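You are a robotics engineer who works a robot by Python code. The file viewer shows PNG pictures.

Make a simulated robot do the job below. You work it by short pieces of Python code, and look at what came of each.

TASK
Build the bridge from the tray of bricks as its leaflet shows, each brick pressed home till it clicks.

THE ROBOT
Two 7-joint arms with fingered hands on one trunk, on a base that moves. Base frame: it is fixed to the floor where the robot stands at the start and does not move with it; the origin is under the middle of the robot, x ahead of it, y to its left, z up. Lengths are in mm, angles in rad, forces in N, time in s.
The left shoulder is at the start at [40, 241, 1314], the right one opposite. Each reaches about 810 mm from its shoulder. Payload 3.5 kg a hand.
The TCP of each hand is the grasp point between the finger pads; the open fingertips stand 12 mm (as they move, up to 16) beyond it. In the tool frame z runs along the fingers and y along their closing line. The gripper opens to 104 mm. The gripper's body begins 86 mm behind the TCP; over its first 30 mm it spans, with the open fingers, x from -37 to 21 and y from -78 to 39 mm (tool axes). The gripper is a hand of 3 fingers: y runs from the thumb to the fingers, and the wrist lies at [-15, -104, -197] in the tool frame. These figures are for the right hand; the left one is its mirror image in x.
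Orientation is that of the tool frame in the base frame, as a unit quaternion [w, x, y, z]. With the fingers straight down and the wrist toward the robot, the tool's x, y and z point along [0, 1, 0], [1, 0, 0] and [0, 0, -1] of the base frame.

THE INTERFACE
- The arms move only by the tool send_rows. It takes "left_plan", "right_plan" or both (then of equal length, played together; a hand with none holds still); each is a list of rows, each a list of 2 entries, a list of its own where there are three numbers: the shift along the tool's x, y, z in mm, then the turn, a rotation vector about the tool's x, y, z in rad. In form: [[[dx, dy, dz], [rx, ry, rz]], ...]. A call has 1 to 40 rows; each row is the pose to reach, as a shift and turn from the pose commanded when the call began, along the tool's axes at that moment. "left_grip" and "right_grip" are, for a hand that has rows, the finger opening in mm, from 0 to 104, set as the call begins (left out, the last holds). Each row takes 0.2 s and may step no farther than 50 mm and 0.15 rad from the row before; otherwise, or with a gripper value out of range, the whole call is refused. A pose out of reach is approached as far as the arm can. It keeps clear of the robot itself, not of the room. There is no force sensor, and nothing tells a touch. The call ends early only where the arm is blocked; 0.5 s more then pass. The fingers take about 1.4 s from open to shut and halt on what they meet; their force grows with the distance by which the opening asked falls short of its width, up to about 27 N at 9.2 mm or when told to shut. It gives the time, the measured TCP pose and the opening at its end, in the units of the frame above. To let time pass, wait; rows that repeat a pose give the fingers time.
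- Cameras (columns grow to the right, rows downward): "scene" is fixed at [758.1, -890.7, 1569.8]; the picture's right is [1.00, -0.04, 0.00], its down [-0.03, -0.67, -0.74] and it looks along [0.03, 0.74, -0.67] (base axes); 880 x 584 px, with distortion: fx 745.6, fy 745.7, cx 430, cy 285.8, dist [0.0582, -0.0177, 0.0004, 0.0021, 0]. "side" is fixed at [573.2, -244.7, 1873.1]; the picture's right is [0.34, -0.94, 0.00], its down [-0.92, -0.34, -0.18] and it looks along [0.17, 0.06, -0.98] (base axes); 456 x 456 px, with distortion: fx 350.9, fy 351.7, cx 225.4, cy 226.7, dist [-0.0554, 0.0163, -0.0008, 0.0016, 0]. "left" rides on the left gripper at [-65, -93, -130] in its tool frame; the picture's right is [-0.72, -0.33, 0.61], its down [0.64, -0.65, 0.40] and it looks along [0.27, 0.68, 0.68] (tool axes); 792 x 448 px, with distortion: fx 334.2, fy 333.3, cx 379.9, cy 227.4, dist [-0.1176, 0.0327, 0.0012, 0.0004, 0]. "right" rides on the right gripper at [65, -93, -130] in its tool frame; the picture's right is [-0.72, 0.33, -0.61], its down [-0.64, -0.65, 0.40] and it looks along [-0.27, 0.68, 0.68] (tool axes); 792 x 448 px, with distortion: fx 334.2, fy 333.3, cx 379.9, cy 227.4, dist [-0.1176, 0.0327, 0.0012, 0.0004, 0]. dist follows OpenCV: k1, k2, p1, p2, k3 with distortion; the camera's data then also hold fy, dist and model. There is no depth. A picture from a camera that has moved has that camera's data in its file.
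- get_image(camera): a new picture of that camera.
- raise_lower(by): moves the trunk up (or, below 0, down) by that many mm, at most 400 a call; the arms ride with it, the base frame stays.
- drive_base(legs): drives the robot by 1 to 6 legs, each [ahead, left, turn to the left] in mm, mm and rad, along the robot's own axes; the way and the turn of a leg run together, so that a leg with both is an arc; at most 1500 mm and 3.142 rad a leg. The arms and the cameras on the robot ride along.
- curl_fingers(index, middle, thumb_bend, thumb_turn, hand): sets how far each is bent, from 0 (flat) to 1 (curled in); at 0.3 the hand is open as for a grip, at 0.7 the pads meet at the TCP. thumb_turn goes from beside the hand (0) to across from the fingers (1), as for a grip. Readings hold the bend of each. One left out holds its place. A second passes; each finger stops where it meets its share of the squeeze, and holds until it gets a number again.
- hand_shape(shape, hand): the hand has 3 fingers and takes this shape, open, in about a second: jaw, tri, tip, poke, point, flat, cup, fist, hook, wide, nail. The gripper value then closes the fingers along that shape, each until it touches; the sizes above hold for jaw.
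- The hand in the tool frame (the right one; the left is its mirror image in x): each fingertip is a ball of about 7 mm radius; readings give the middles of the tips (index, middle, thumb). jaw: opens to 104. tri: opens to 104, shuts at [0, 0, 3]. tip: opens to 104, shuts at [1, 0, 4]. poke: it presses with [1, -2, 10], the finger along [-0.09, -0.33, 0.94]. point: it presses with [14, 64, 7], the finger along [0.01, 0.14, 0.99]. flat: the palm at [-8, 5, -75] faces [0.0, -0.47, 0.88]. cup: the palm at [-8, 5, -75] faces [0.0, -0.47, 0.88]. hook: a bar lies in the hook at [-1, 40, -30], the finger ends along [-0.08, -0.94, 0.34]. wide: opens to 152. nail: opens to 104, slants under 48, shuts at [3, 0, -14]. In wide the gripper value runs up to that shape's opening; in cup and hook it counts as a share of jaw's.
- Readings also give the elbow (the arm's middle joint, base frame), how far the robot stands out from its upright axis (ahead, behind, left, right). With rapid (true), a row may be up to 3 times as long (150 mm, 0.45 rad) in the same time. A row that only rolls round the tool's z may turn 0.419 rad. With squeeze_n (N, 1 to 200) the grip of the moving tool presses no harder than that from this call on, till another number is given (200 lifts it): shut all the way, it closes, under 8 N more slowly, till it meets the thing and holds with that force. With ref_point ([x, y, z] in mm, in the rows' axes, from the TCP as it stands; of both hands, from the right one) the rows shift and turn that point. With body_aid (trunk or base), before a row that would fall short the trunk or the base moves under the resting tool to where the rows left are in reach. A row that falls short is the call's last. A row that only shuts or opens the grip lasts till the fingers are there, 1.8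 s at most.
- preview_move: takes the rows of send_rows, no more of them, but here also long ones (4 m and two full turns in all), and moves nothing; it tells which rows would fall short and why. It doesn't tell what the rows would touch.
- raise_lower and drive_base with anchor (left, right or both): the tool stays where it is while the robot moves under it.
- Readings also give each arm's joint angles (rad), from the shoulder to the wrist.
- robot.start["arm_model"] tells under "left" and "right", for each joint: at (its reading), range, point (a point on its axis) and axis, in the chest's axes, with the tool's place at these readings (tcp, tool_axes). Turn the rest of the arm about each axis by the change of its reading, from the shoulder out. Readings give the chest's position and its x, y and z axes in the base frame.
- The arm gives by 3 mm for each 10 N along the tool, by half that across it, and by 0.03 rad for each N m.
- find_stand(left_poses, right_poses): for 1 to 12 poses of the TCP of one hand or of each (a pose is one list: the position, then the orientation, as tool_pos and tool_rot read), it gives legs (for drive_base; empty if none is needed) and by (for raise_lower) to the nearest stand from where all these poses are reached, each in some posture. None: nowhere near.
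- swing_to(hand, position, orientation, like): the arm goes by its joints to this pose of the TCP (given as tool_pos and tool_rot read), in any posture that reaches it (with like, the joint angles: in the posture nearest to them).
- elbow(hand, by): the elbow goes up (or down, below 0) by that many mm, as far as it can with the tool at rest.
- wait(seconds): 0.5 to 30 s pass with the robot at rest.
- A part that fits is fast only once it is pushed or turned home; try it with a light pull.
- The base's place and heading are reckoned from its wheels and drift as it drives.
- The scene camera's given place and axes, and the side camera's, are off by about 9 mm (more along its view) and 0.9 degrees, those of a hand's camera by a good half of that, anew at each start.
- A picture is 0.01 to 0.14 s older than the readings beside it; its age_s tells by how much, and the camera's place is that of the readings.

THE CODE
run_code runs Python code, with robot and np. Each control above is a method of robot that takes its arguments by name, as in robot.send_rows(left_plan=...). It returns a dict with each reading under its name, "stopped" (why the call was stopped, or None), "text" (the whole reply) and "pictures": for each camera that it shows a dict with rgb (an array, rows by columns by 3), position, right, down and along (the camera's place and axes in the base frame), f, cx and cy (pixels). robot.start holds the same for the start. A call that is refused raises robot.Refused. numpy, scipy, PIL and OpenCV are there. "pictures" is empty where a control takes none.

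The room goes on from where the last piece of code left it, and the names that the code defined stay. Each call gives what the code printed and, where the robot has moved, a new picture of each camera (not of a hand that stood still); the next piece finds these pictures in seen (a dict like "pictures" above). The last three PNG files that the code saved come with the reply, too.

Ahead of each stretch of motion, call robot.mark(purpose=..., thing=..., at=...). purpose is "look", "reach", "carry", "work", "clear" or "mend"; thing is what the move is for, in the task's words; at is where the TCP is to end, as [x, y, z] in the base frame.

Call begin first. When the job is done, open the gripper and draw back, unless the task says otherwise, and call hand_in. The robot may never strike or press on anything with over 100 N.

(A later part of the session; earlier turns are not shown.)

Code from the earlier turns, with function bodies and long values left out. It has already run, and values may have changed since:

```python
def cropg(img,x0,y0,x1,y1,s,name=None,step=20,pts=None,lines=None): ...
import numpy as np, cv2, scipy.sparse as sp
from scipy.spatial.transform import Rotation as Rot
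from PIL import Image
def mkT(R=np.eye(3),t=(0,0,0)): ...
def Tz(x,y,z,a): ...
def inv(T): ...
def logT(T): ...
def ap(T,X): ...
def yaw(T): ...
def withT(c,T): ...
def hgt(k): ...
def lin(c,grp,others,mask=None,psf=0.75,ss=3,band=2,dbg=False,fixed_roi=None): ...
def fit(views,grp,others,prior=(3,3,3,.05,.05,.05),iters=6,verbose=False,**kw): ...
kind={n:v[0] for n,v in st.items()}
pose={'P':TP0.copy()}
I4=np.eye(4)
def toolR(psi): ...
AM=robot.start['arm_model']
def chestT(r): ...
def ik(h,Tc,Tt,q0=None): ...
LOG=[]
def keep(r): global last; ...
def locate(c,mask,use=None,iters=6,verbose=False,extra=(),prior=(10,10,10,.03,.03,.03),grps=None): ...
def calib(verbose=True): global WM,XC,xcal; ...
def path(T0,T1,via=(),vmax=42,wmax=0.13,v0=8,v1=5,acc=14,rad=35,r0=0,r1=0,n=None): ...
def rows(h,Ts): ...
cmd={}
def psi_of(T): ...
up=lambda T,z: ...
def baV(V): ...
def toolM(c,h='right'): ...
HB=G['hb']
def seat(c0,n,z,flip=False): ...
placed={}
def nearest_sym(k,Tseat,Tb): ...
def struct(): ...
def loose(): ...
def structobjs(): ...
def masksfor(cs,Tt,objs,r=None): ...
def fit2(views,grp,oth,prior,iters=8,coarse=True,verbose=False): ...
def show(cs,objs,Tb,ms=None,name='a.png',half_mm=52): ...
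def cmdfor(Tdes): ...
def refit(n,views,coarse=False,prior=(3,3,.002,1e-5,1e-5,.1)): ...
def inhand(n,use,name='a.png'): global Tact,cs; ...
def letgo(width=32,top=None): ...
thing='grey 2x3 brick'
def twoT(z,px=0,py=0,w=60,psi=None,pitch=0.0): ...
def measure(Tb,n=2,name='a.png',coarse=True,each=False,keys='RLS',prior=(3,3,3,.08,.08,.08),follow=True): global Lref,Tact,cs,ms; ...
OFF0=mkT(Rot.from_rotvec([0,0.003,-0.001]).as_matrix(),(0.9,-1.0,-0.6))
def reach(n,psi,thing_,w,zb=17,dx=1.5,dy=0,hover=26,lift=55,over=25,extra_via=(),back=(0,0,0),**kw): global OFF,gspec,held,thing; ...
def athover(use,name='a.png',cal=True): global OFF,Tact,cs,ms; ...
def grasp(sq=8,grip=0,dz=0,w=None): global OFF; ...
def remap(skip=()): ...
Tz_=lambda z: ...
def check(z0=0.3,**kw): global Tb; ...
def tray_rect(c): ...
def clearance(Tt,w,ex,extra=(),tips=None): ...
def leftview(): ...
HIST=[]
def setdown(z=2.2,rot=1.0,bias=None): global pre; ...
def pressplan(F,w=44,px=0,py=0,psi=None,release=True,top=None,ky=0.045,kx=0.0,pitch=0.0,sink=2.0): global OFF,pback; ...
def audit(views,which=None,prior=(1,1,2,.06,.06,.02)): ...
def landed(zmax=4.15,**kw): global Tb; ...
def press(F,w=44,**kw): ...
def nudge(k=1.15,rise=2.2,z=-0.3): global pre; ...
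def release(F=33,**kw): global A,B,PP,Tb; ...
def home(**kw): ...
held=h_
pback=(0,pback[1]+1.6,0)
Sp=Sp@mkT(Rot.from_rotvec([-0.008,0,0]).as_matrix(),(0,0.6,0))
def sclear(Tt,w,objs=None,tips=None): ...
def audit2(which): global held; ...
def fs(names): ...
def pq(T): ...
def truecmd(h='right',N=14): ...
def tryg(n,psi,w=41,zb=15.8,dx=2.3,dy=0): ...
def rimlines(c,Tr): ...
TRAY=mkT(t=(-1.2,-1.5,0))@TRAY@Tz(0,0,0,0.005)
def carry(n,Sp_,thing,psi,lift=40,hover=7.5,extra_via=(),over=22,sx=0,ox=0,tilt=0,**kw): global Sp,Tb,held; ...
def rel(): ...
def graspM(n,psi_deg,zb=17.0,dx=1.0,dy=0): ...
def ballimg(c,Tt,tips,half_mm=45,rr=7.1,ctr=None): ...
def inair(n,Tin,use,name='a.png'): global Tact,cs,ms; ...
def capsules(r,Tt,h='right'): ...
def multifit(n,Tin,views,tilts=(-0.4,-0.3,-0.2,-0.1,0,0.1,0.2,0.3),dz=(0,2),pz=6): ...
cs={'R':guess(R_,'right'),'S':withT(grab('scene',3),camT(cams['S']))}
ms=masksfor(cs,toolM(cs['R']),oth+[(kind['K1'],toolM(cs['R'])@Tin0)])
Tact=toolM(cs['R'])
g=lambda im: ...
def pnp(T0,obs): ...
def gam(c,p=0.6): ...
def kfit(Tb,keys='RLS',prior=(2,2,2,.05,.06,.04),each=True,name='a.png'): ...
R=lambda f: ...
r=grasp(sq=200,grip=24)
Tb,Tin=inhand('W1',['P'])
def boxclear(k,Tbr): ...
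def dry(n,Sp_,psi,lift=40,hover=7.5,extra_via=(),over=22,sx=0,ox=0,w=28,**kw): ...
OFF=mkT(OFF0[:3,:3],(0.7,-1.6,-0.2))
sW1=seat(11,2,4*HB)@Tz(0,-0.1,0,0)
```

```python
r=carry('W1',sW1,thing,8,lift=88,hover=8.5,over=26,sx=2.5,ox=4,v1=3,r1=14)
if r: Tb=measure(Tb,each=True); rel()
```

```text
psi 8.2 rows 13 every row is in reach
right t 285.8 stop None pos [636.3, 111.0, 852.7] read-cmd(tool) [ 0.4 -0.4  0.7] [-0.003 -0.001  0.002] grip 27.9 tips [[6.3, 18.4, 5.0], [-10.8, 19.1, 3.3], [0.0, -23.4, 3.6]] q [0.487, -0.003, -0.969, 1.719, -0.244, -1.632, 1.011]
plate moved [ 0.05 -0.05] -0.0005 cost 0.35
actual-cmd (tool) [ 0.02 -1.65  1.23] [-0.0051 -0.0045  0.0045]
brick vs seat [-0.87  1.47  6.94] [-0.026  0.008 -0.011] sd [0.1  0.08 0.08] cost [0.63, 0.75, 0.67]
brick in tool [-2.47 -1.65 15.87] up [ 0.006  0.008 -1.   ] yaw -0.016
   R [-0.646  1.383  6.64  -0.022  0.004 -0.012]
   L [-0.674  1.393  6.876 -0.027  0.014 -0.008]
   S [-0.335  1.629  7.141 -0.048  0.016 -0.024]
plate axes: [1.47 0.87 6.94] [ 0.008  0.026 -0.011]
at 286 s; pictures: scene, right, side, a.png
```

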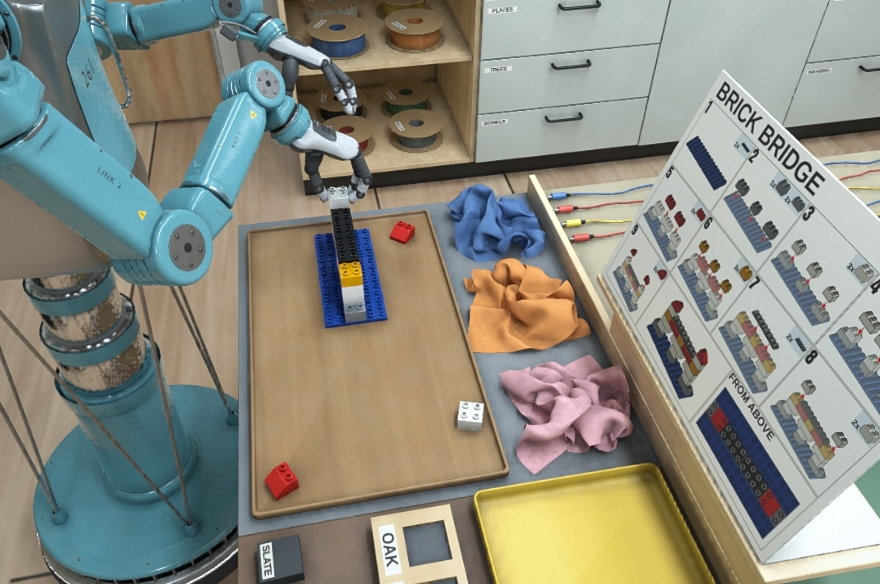

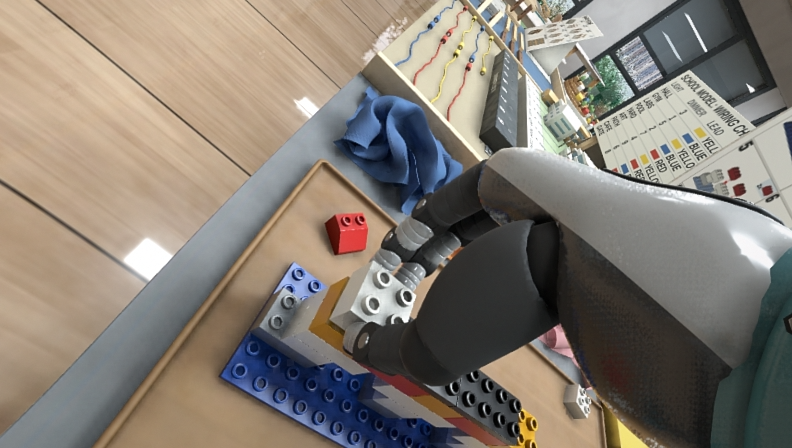

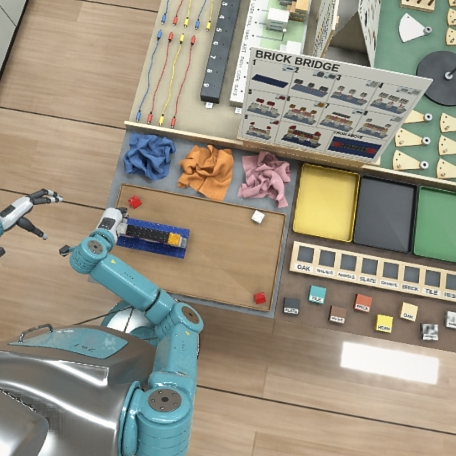

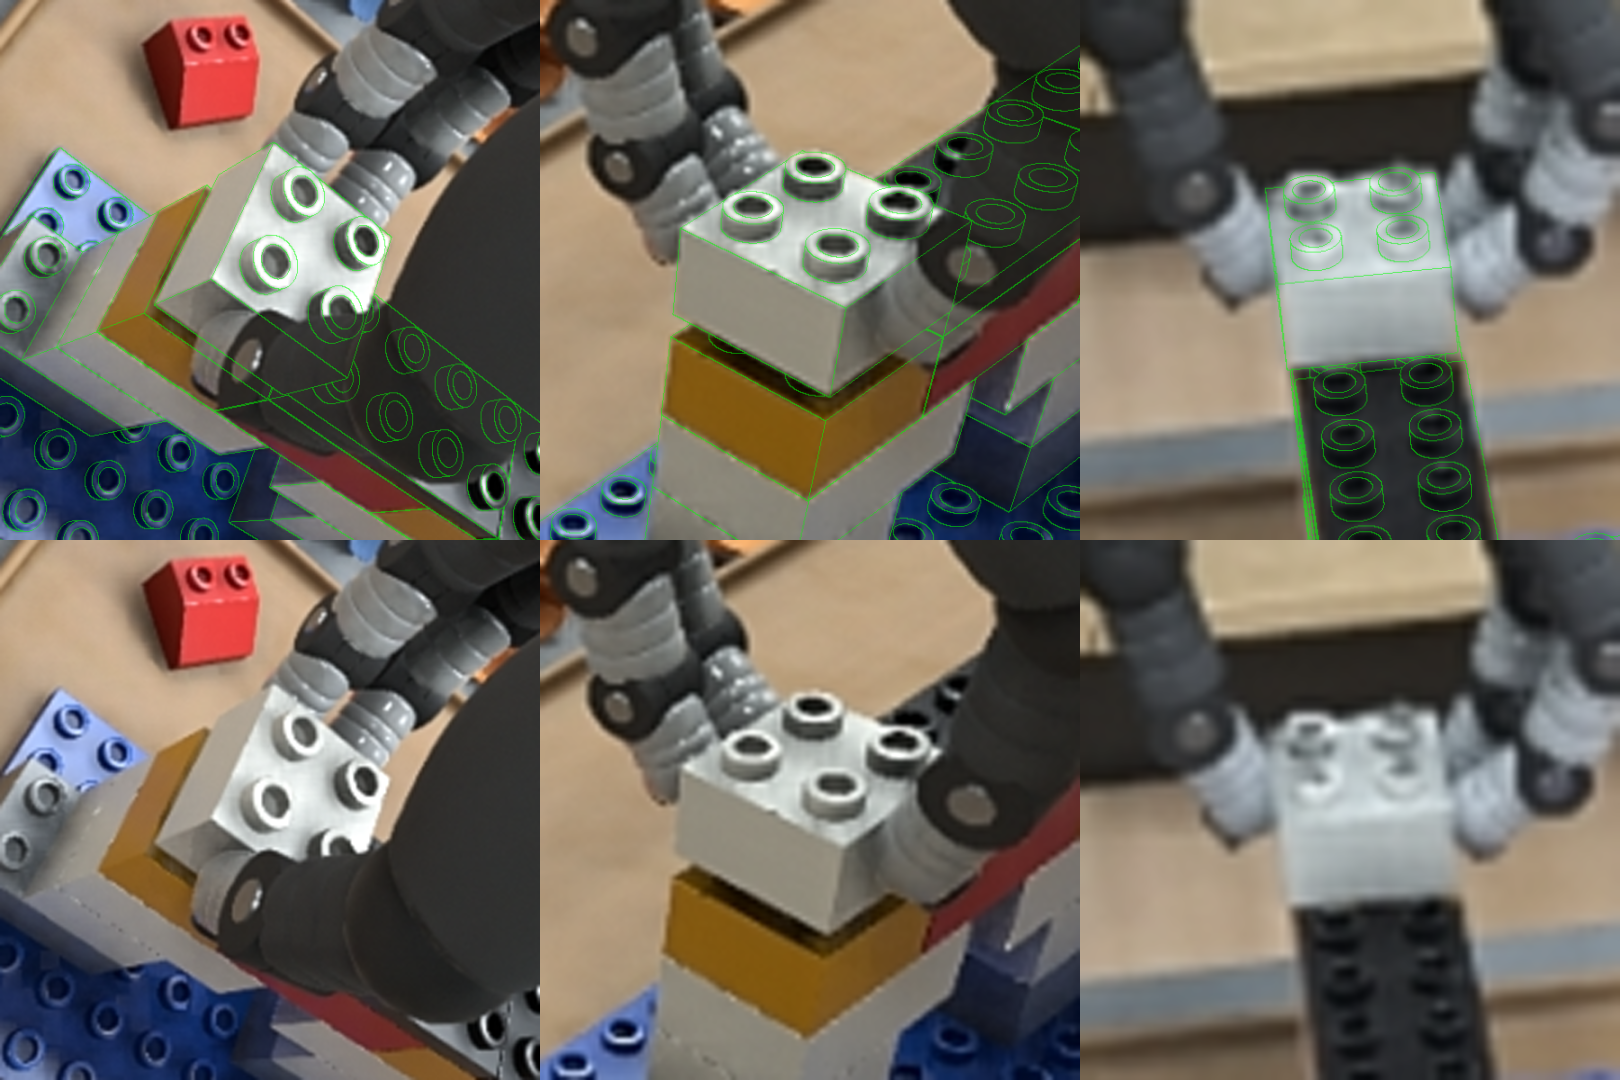

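```python
for h_ in HIST[-8:]: print(h_[0],h_[1][:3].round(2),(h_[2]-h_[1])[:3].round(2))
r=setdown(z=0.3,bias=(0,0.25,0))
ok=landed(); rel(); print(ok)
```

```text
V4 [ 0.14 -1.72 -0.62] [ 0.04 -0.03 -2.06]
V1 [ 1.07 -1.35 -2.66] [-0.53  0.62 -0.7 ]
R2 [ 0.9  -1.69  0.07] [-0.49  0.09 -2.59]
R1 [ 0.66 -0.93 -1.74] [ 0.02  0.06 -1.42]
Y1 [ 1.51 -1.78 -0.48] [-0.33  0.43 -1.99]
Y2 [ 0.48 -2.32 -0.01] [ 0.05  0.58 -1.67]
Y3 [ 0.55 -2.53  0.03] [-0.96  0.99 -3.04]
Y3 [-0.41 -1.54 -3.01] [-0.16 -0.36  0.44]
bias [0.   0.25 0.  ]
right t 287.0 stop None pos [636.2, 109.7, 847.5] read-cmd(tool) [ 0.9 -1.2 -0.7] [-0.    -0.004  0.002] grip 27.1 tips [[6.3, 18.4, 5.0], [-11.0, 18.3, 4.2], [-0.4, -24.2, 3.3]] q [0.473, 0.016, -0.962, 1.73, -0.236, -1.593, 1.012]
plate moved [-0.16  0.06] 0.0001 cost 0.34
actual-cmd (tool) [ 0.46 -1.22 -0.92] [-0.0046 -0.0065  0.0041]
brick vs seat [-0.23  0.14  3.1 ] [-0.024  0.009  0.006] sd [0.09 0.08 0.07] cost [0.59, 0.75, 0.59]
brick in tool [-2.93 -2.09 15.19] up [ 0.028  0.016 -0.999] yaw -0.022
drift [ 0.439  0.427 -2.145  0.    -0.002 -0.   ]
plate axes: [0.14 0.23 3.1 ] [0.009 0.024 0.006]
True
at 287 s; pictures: scene, right, side, a.png
```

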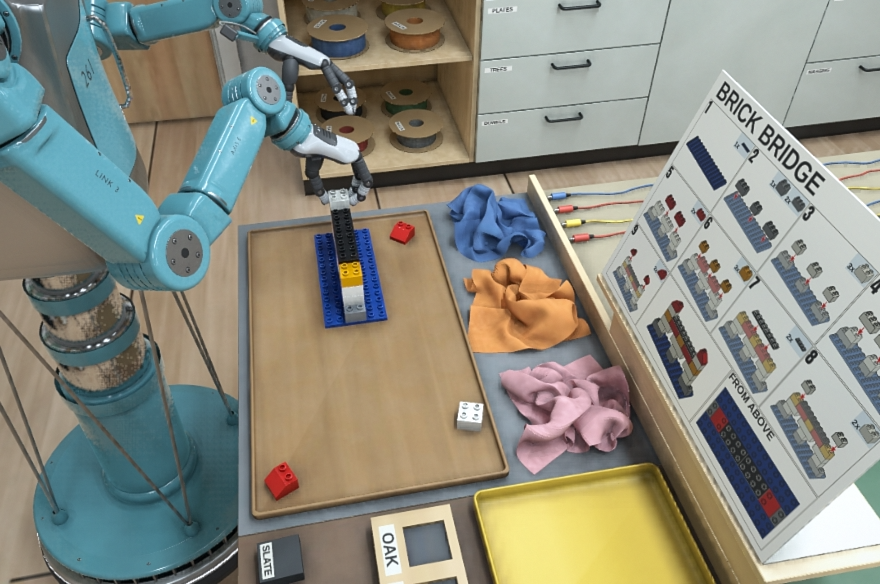

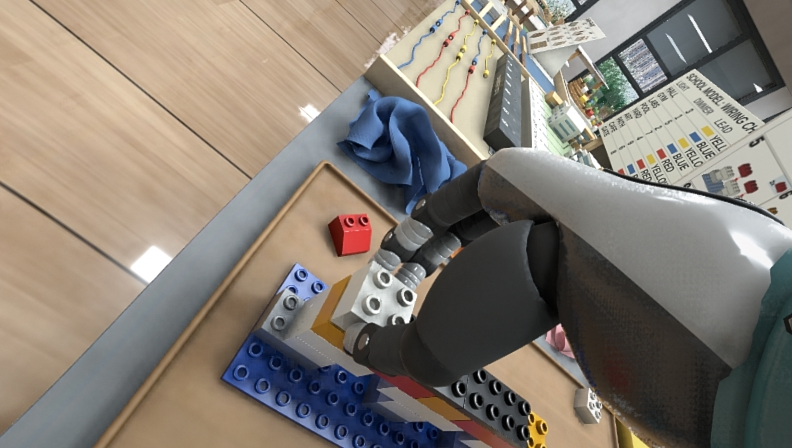

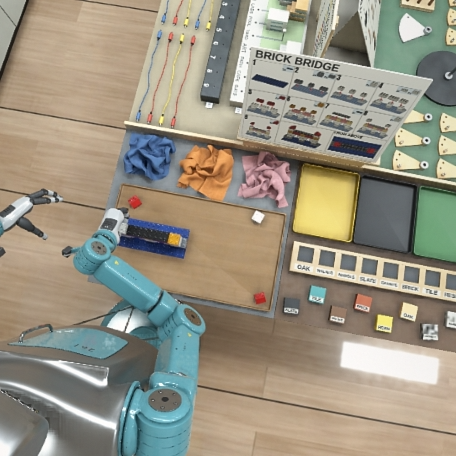

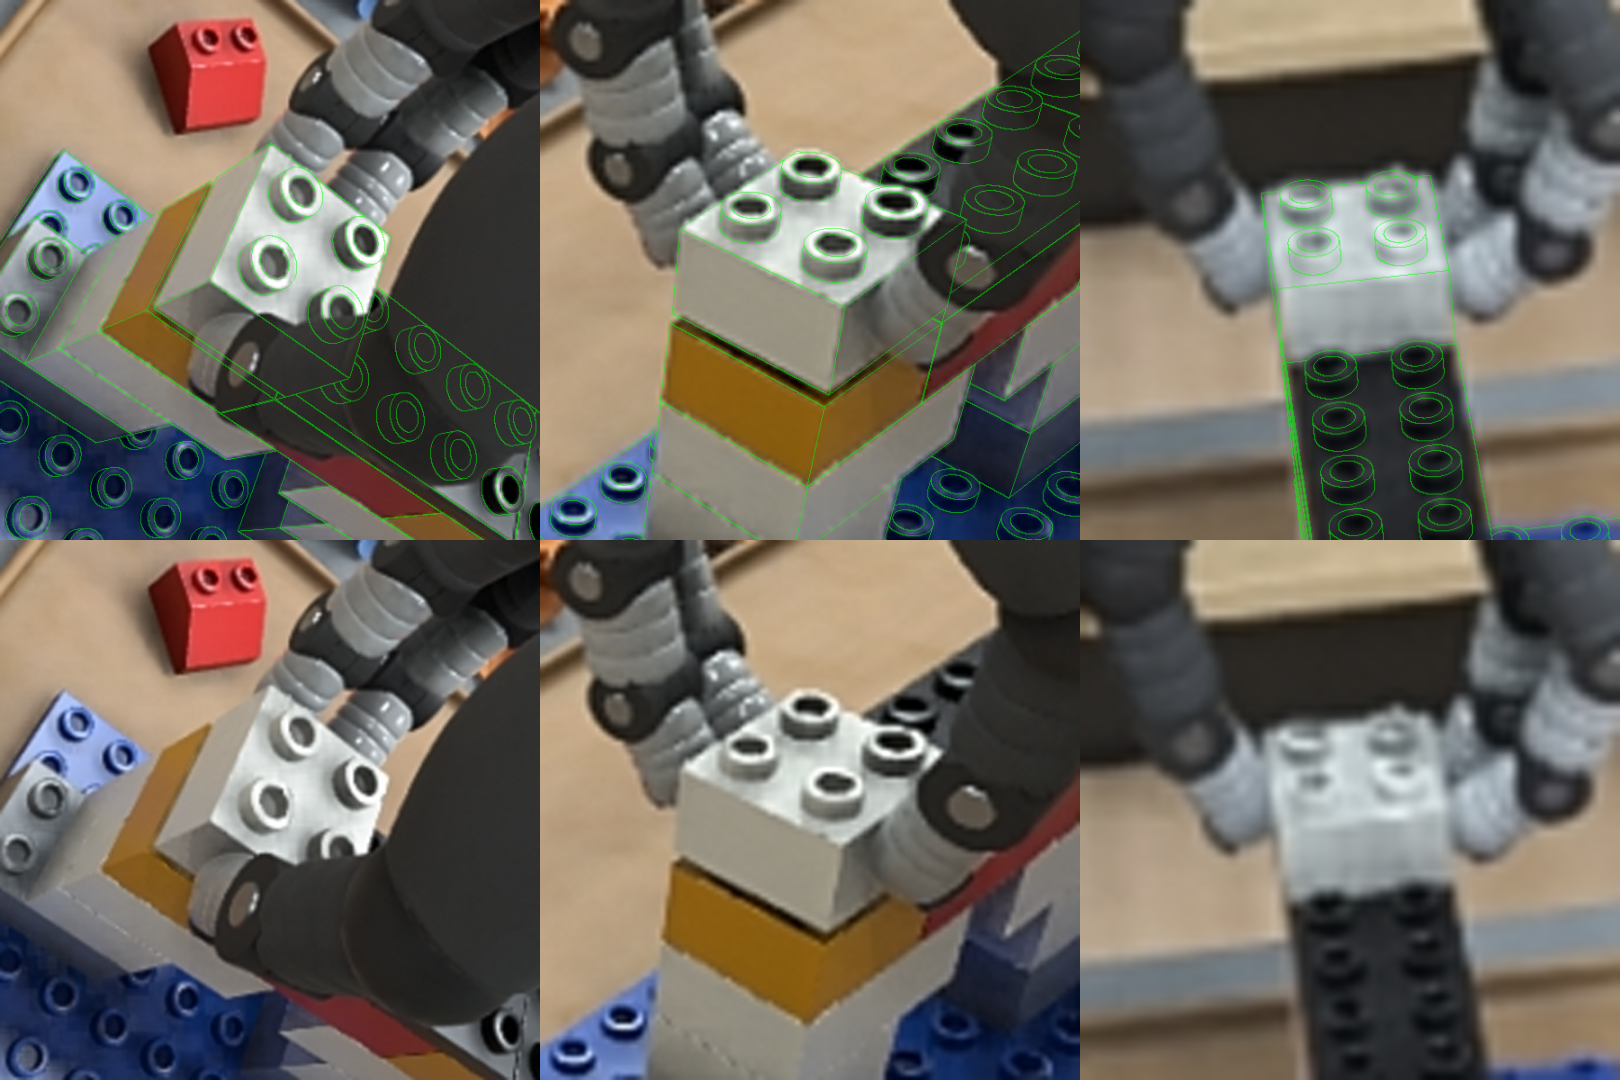

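```python
ok=release(34,px=-0.4,py=-1.2); print(ok)
if ok: home()
```

```text
right t 288.8 stop None pos [607.0, 104.2, 869.7] read-cmd(tool) [ 1.1 -1.1 -0.9] [-0.001 -0.001  0.003] grip 44.2 tips [[5.4, 29.3, 4.6], [-10.9, 29.1, 4.1], [0.0, -30.4, 2.8]] q [0.452, 0.026, -1.007, 1.866, -0.258, -1.717, 1.012]
plate moved [0.21 0.43] 0.0034 cost 0.33
actual-cmd (tool) [ 1.82 -3.22 -6.36] [ 0.0145  0.0161 -0.0064]
brick vs seat [-0.78  0.88  3.65] [-0.02   0.023  0.003] sd [0.1  0.13 0.1 ] cost [1.04, 0.87, 0.95]
brick in tool [-3.25 29.11 41.64] up [ 0.033  0.008 -0.999] yaw -0.001
False
at 289 s; pictures: scene, right, side, a.png
```

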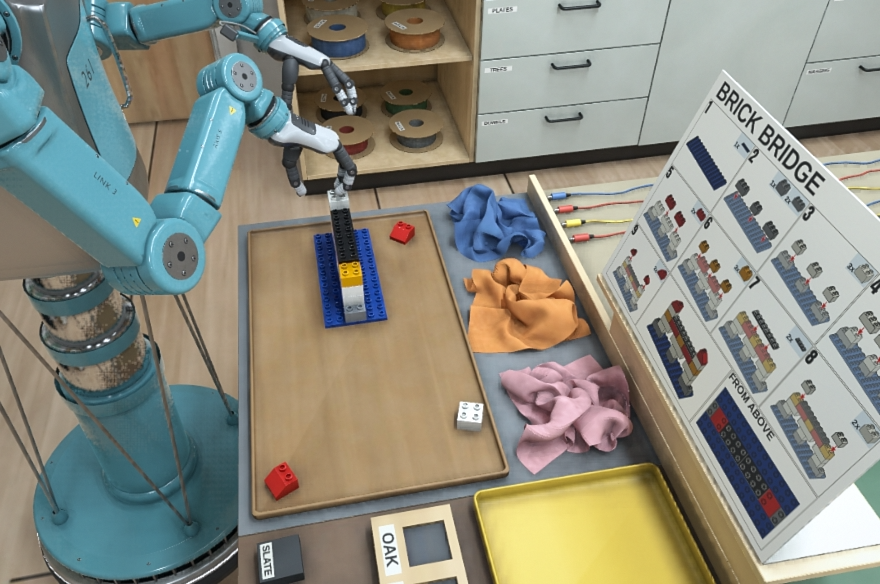

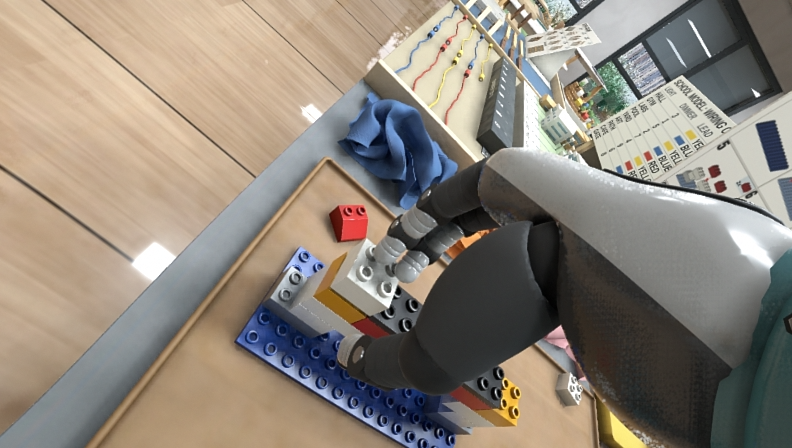

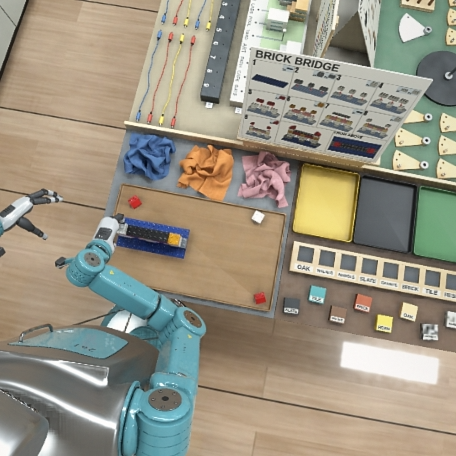

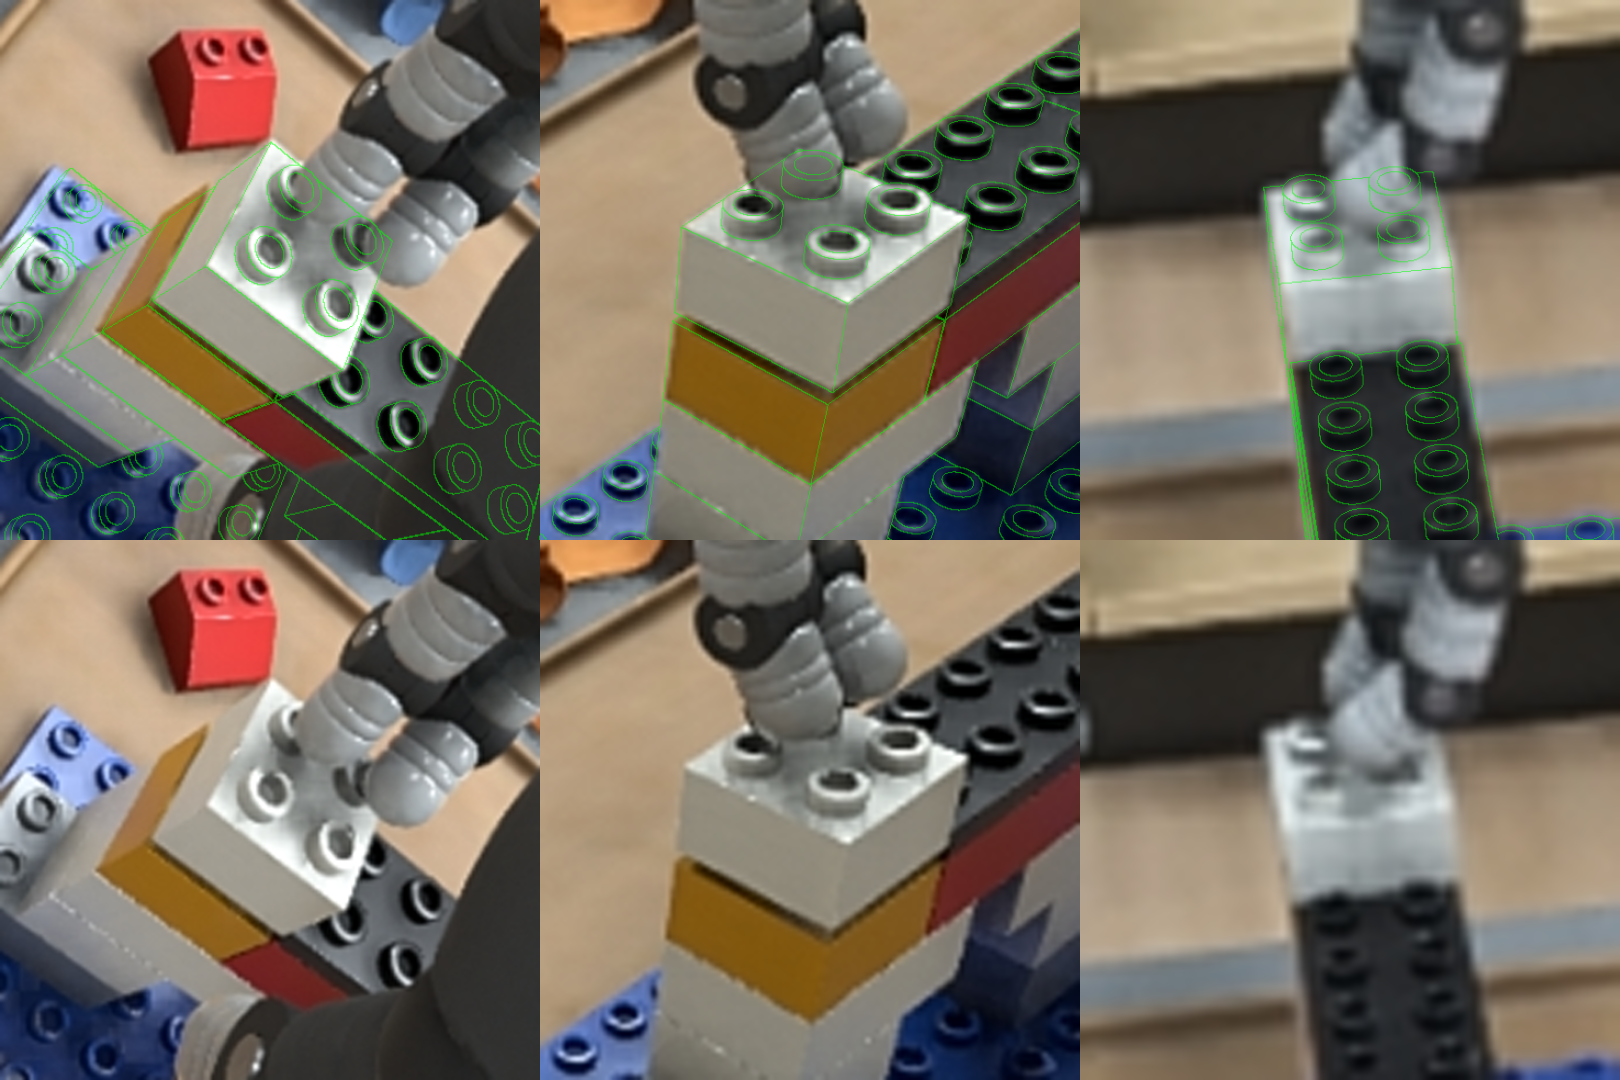

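```python
def relocR(offs=((0.6,-1.5,-0.3),(0.8,-2.0,0.8),(0.3,-1.0,-1.2)),rot=(-0.004,-0.002,0.004)):
    global Tact,ms
    hb=[(kind[held],Tb)] if held else []; best=None
    for o in offs:
        Tt=inv(WM)@cmd['right']@mkT(Rot.from_rotvec(rot).as_matrix(),o); c=withT(cs['R'],Tt@XC['right'])
        m=masksfor({'R':c},Tt,structobjs()+loose()+hb)['R']
        c2,info=locate(c,m,grps=[(*struct(),loose()+hb)],iters=10,prior=(1.5,1.5,1.5,.004,.004,.004))
        l=lin(c2,struct(),loose()+hb,mask=m); d=logT(inv(cmd['right'])@WM@toolM(c2)); print(o,d.round(3),round(l['cost'],3))
        if best is None or l['cost']<best[0]: best=(l['cost'],c2)
    cs['R']=best[1]; Tact=toolM(cs['R']); ms=masksfor(cs,Tact,structobjs()+loose()+hb)
def bfit(T0,prior=(2,2,2,.05,.05,.04)):
    T,Ls,C=fit2([(cs[k],ms[k]) for k in cs],(T0,[(kind[held],I4)]),structobjs()+loose(),prior=prior,coarse=False)
    print('brick vs seat',logT(inv(pose['P']@Sp)@T).round(3),[round(l['cost'],2) for l in Ls if l])
    for k in cs:
        T2,_,_=fit([(cs[k],ms[k])],(T,[(kind[held],I4)]),structobjs()+loose(),prior=np.minimum(prior,(1,1,1,.03,.03,.03))); print('  ',k,logT(inv(pose['P']@Sp)@T2).round(3))
    show(cs,structobjs()+[(kind[held],T)],T,None,'a.png'); return T
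relocR(); Tb=bfit(up(pose['P']@Sp,3.3)); rel()
```

```text
(0.6, -1.5, -0.3) [ 0.982 -1.442 -3.727  0.017  0.006  0.001] 1.053
(0.8, -2.0, 0.8) [ 1.421 -1.878 -4.211  0.016  0.007 -0.   ] 1.063
(0.3, -1.0, -1.2) [ 0.339 -0.453 -1.011 -0.003 -0.002  0.008] 0.953
brick vs seat [-0.261  0.307  3.201 -0.02   0.008  0.   ] [0.97, 0.79, 0.73]
   R [ 0.07   0.187  2.941 -0.02   0.004 -0.002]
   L [-0.314  0.116  3.031 -0.021  0.011  0.003]
   S [ 0.013  0.495  3.385 -0.03   0.007  0.009]
plate axes: [0.31 0.26 3.2 ] [0.008 0.02  0.   ]
at 289 s; pictures: a.png
```

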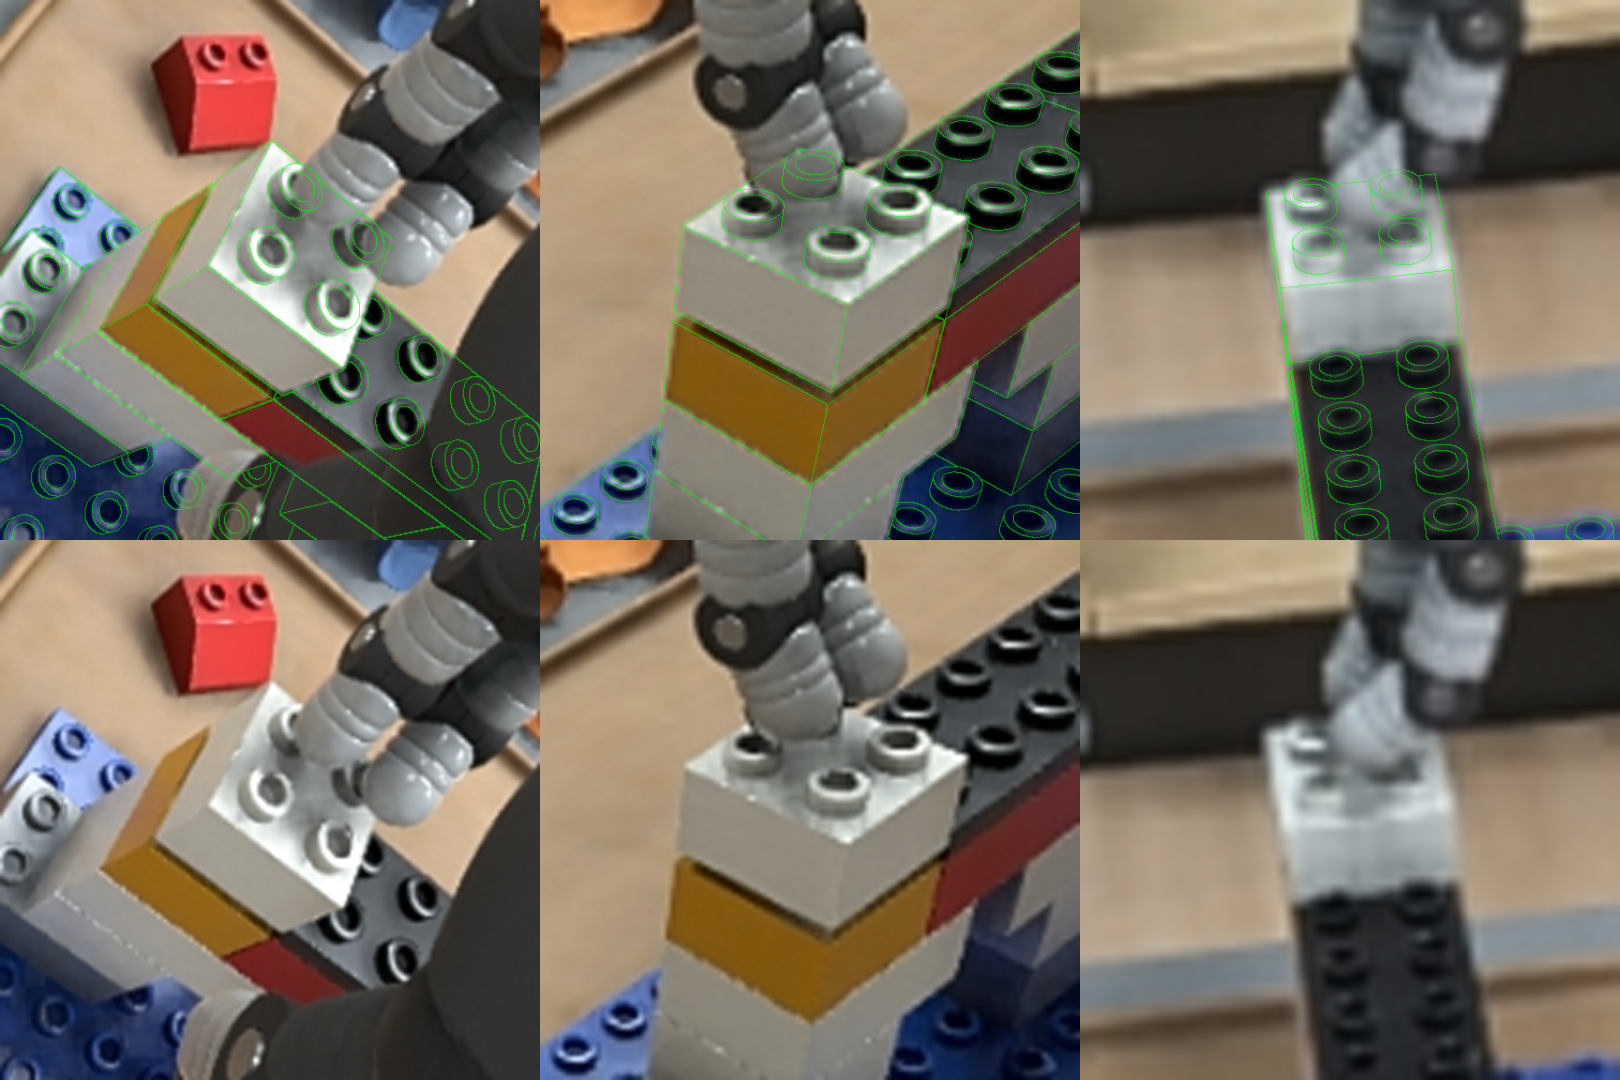

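```python
home()
audit2(['K1','K2'])
```

```text
right t 290.0 stop None pos [606.4, 104.6, 859.5] read-cmd(tool) [ 1.4  0.6 -9.5] [-0.03   0.005  0.002] grip 43.6 tips [[5.7, 26.7, 4.5], [-10.3, 26.6, 2.5], [0.0, -30.4, 2.8]] q [0.431, 0.038, -1.023, 1.847, -0.288, -1.665, 1.031]
plate moved [-0.3  -0.13] 0.0003 cost 0.35
actual-cmd (tool) [ 0.66  0.27 -9.05] [-0.0316  0.0016  0.0052]
brick vs seat [-0.    0.23 -0.1 ] [-0.007 -0.003 -0.003] sd [0.08 0.07 0.08] cost [0.59, 0.48, 0.59]
brick in tool [-2.34 27.2  30.69] up [ 0.005  0.029 -1.   ] yaw -0.003
balls in plate axes [[7.9, 1.2, 26.2], [-8.1, 1.4, 28.1]]
  K1 xyz [0.23 0.11 0.07] rot [ 0.009  0.009 -0.009] sd [0.078 0.003 0.002] [0.42, 0.29, 0.25]
  K2 xyz [-0.06  0.   -0.03] rot [ 0.012 -0.    -0.001] sd [0.064 0.004 0.002] [0.33, 0.39, 0.15]
at 290 s; pictures: scene, right, side, a.png
```

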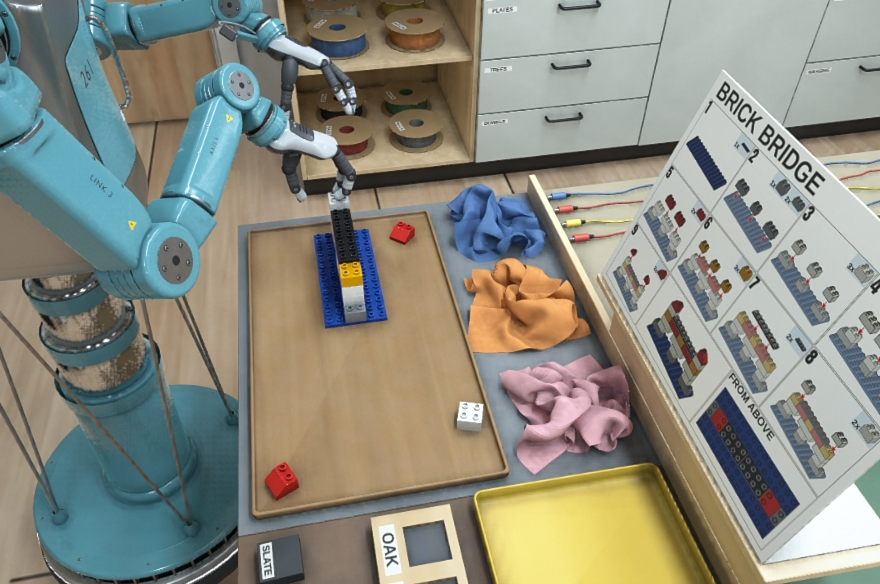

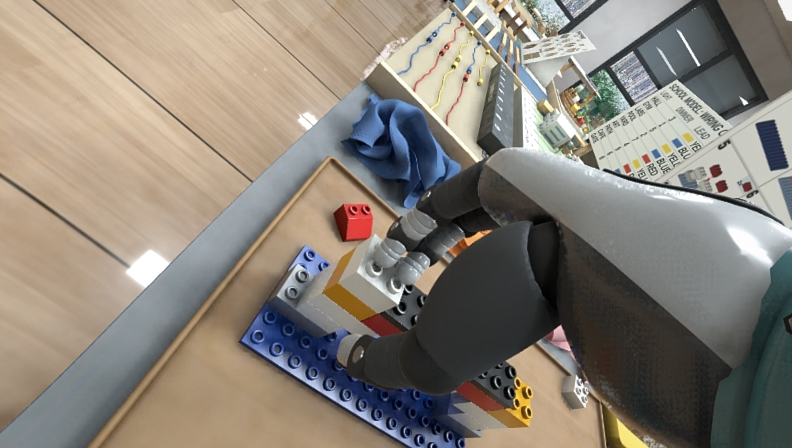

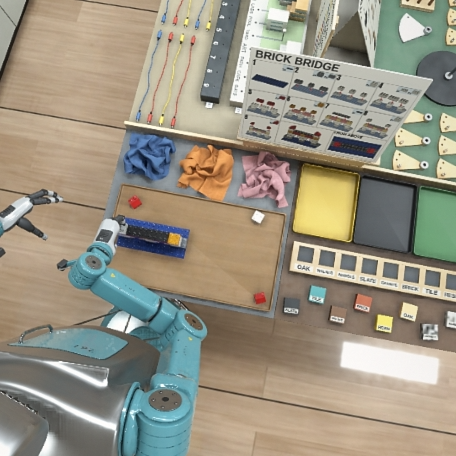

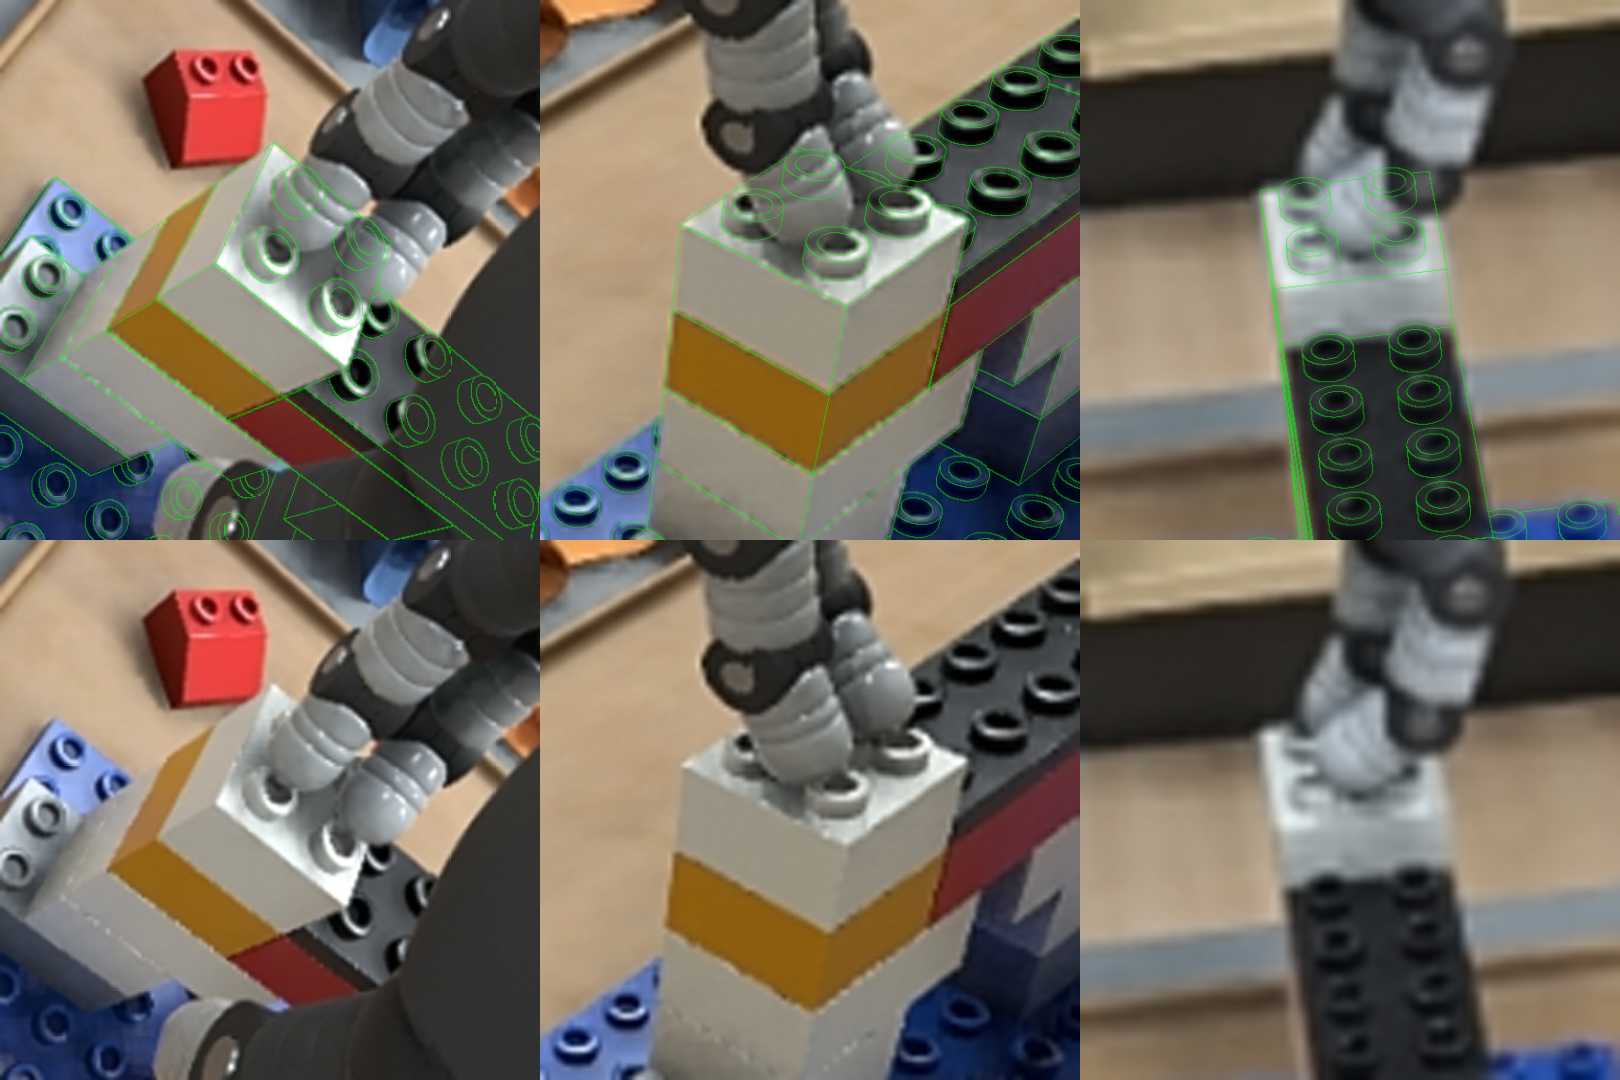

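```python
for l in LOG[::12]: print(l['t'],l['chest position'],l['chest axes'][2],l['trunk travel left (down, up)'])
print({n:(np.degrees(yaw(pose[n])).round(1),ap(inv(TRAY),pose[n][:3,3]).round(1).tolist()) for n in pose})
```

```text
2.0 [241.3, 0.5, 1315.4] [0.0559, 0.0128, 0.9984] [-410.0, 345.0]
22.9 [269.3, 8.4, 1190.6] [0.1365, 0.0317, 0.9901] [-285.0, 470.0]
48.6 [268.7, 8.1, 1189.9] [0.1357, 0.0316, 0.9902] [-285.0, 470.0]
71.6 [269.0, 9.1, 1190.5] [0.1366, 0.0317, 0.9901] [-285.0, 470.0]
92.2 [269.8, 7.9, 1191.8] [0.136, 0.0315, 0.9902] [-285.0, 470.0]
112.9 [268.7, 7.8, 1191.3] [0.1364, 0.0315, 0.9902] [-285.0, 470.0]
138.5 [268.8, 9.0, 1191.5] [0.1364, 0.0316, 0.9901] [-285.0, 470.0]
160.4 [269.8, 8.1, 1190.5] [0.1364, 0.0316, 0.9901] [-285.0, 470.0]
178.3 [252.0, 4.5, 1249.4] [0.0915, 0.0212, 0.9956] [-345.0, 410.0]
201.9 [254.1, 5.1, 1249.9] [0.0925, 0.0214, 0.9955] [-345.0, 410.0]
225.8 [253.8, 4.2, 1251.5] [0.0921, 0.0213, 0.9955] [-344.0, 410.0]
243.5 [253.1, 4.3, 1248.8] [0.0924, 0.0214, 0.9955] [-344.0, 410.0]
269.0 [253.5, 4.4, 1248.3] [0.0924, 0.0214, 0.9955] [-344.0, 410.0]
290.0 [252.7, 3.8, 1249.6] [0.0908, 0.0206, 0.9957] [-344.0, 410.0]
{'P': (np.float64(99.1), [0.6, 132.2, 0.1]), 'S1': (np.float64(-123.9), [104.1, 217.9, -0.1]), 'W3': (np.float64(80.3), [131.7, -188.9, -0.0]), 'S2': (np.float64(-146.3), [-121.8, -241.6, -0.0])}
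at 290 s; pictures: none, as the robot has not moved
```

```python
Chi=chestT(last); Clo=chestT(LOG[84])
def chest(f):
    R=Rot.from_rotvec(Rot.from_matrix(Clo[:3,:3]@Chi[:3,:3].T).as_rotvec()*f).as_matrix()@Chi[:3,:3]; return mkT(R,Chi[:3,3]+(Clo[:3,3]-Chi[:3,3])*f)
def seatT(c0,z,psi=8): 
    S=pose['P']@seat(c0,2,z); a=yaw(S); return mkT(toolR(a+np.round((np.radians(psi)-a)/(np.pi/2))*np.pi/2),S[:3,3])
P_={'W3 g':graspM('W3',79,15.8,4.5),'W3 h':graspM('W3',79,42,4.5),'S1 g':graspM('S1',-32,15.8,2),'S2 g':graspM('S2',125,15.8,2),'S2 up':graspM('S2',125,80,2),
 'c1 over':up(seatT(1,5*HB),50),'c1 press':up(seatT(1,5*HB),48)@mkT(t=(0,-29,0)),'c11 over':up(seatT(11,5*HB),50),'c11 press':up(seatT(11,5*HB),48)@mkT(t=(0,-29,0))}
for f in (0,0.33,0.5,0.75,1):
    o=[]
    for k,T in P_.items():
        q0=[0.6,0.8,-0.7,0.9,1.7,-1.3,-1.8] if k[:2] in('W3','S2') else last['right_joint angles']
        q,e,mg=ik('right',chest(f),WM@T,q0); o.append(f"{k}: e{e:.1f} m{mg.min():.2f}/{mg.argmin()} el{q[3]:.2f}")
    print(f,' | '.join(o))
print(AM['right']['range'])
```

```text
0 W3 g: e8.8 m0.16/3 el0.20 | W3 h: e0.0 m0.31/3 el0.34 | S1 g: e4.2 m0.00/1 el0.36 | S2 g: e0.0 m0.71/5 el1.35 | S2 up: e0.0 m0.72/5 el1.55 | c1 over: e0.0 m0.31/3 el2.21 | c1 press: e0.0 m0.22/3 el2.30 | c11 over: e0.0 m0.26/5 el1.85 | c11 press: e0.0 m0.21/5 el1.93
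0.33 W3 g: e0.0 m0.37/3 el0.40 | W3 h: e0.0 m0.61/3 el0.65 | S1 g: e0.0 m0.08/1 el0.58 | S2 g: e0.0 m0.74/5 el1.44 | S2 up: e0.0 m0.74/5 el1.62 | c1 over: e0.0 m0.25/3 el2.27 | c1 press: e0.0 m0.16/3 el2.36 | c11 over: e0.0 m0.19/5 el1.91 | c11 press: e0.0 m0.14/5 el1.98
0.5 W3 g: e0.0 m0.53/3 el0.57 | W3 h: e0.0 m0.71/3 el0.74 | S1 g: e0.0 m0.10/1 el0.69 | S2 g: e0.0 m0.75/5 el1.48 | S2 up: e0.0 m0.76/5 el1.65 | c1 over: e0.0 m0.22/5 el2.29 | c1 press: e0.0 m0.13/3 el2.38 | c11 over: e0.0 m0.16/5 el1.93 | c11 press: e0.0 m0.10/5 el2.01
0.75 W3 g: e0.0 m0.69/3 el0.72 | W3 h: e0.0 m0.73/5 el0.85 | S1 g: e0.0 m0.09/1 el0.81 | S2 g: e0.0 m0.77/5 el1.54 | S2 up: e0.0 m0.75/4 el1.70 | c1 over: e0.0 m0.16/5 el2.33 | c1 press: e0.0 m0.09/3 el2.42 | c11 over: e0.0 m0.10/5 el1.97 | c11 press: e0.0 m0.04/5 el2.04
1 W3 g: e0.0 m0.75/5 el0.84 | W3 h: e0.0 m0.71/5 el0.94 | S1 g: e0.0 m0.00/1 el0.91 | S2 g: e0.0 m0.78/5 el1.59 | S2 up: e0.0 m0.71/4 el1.74 | c1 over: e0.0 m0.10/5 el2.37 | c1 press: e0.0 m0.05/3 el2.46 | c11 over: e0.0 m0.05/5 el2.00 | c11 press: e0.0 m0.00/5 el2.07
[[-1.15192, 2.96706], [-0.40143, 2.56563], [-2.56563, 2.56563], [0.03491, 2.51327], [-2.86234, 2.86234], [-2.00713, 2.00713], [-3.00197, 3.00197]]
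at 290 s; pictures: none, as the robot has not moved
```

```python
def dryreach(n,psi,w,zb=17,dx=1.5,dy=0,hover=26,lift=55,over=25,extra_via=(),back=(0,0,0),**kw):
    O=OFF0; Tg=WM@graspM(n,psi,zb,dx,dy)@inv(O); Th=up(Tg,hover); p0=cmd['right'][:3,3]; b=cmd['right'][:3,:3]@np.array(back,float)
    pl=path(cmd['right'],Th,via=[p0+b+[0,0,lift],*extra_via,Th[:3,3]+[0,0,over]],r0=28,r1=5,v0=8,**kw)
    print(robot.preview_move(right_plan=rows('right',pl))['text'].split('\n')[0]); ob={**placed,**({held:Sp} if held else {})}
    for T in pl: print(T[:3,3].round(0),np.degrees(psi_of(T)).round(0),list(sclear(inv(WM)@T@O,w,ob).items())[0])
dryreach('W3',79,42,zb=15.8,dx=4.2,hover=56,lift=46,over=42,back=np.array(pback)*1.5)
for dx in (2,3,4.5): print(dx,clearance(graspM('W3',79,15.8,dx),42,['W3','P']))
cS=cs['S']; im=cropg(cS['rgb'],420,360,540,490,8,step=0,lines=rimlines(cS,TRAY)); Image.fromarray(im).save('b.png')
```

```text
every row is in reach
[607. 103. 865.] 10.0 ('3-W1', 0.9)
[614.  94. 889.] 11.0 ('3-W1', 25.1)
[634.  60. 892.] 16.0 ('0-W1', 32.6)
[654.  25. 888.] 22.0 ('6-K2', 38.2)
[675. -10. 885.] 28.0 ('6-K2', 34.1)
[696. -44. 881.] 35.0 ('6-Y3', 37.1)
[716. -78. 878.] 43.0 ('6-Y3', 46.6)
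[ 736. -112.  875.] 50.0 ('0-Y3', 72.6)
[ 756. -146.  871.] 57.0 ('0-Y3', 98.6)
[ 777. -181.  868.] 64.0 ('1-Y3', 128.8)
[ 797. -216.  864.] 70.0 ('1-Y3', 161.6)
[ 816. -247.  860.] 75.0 ('2-Y3', 191.7)
[ 826. -264.  844.] 79.0 ('2-Y3', 205.3)
[ 827. -267.  826.] 80.0 ('2-Y3', 204.1)
[ 827. -267.  817.] 81.0 ('1-G2', 202.3)
2 {'m-rim': -0.9}
3 {'m-rim': -0.1}
4.5 {'m-rim': 1.2}
at 290 s; pictures: scene, side, b.png
```

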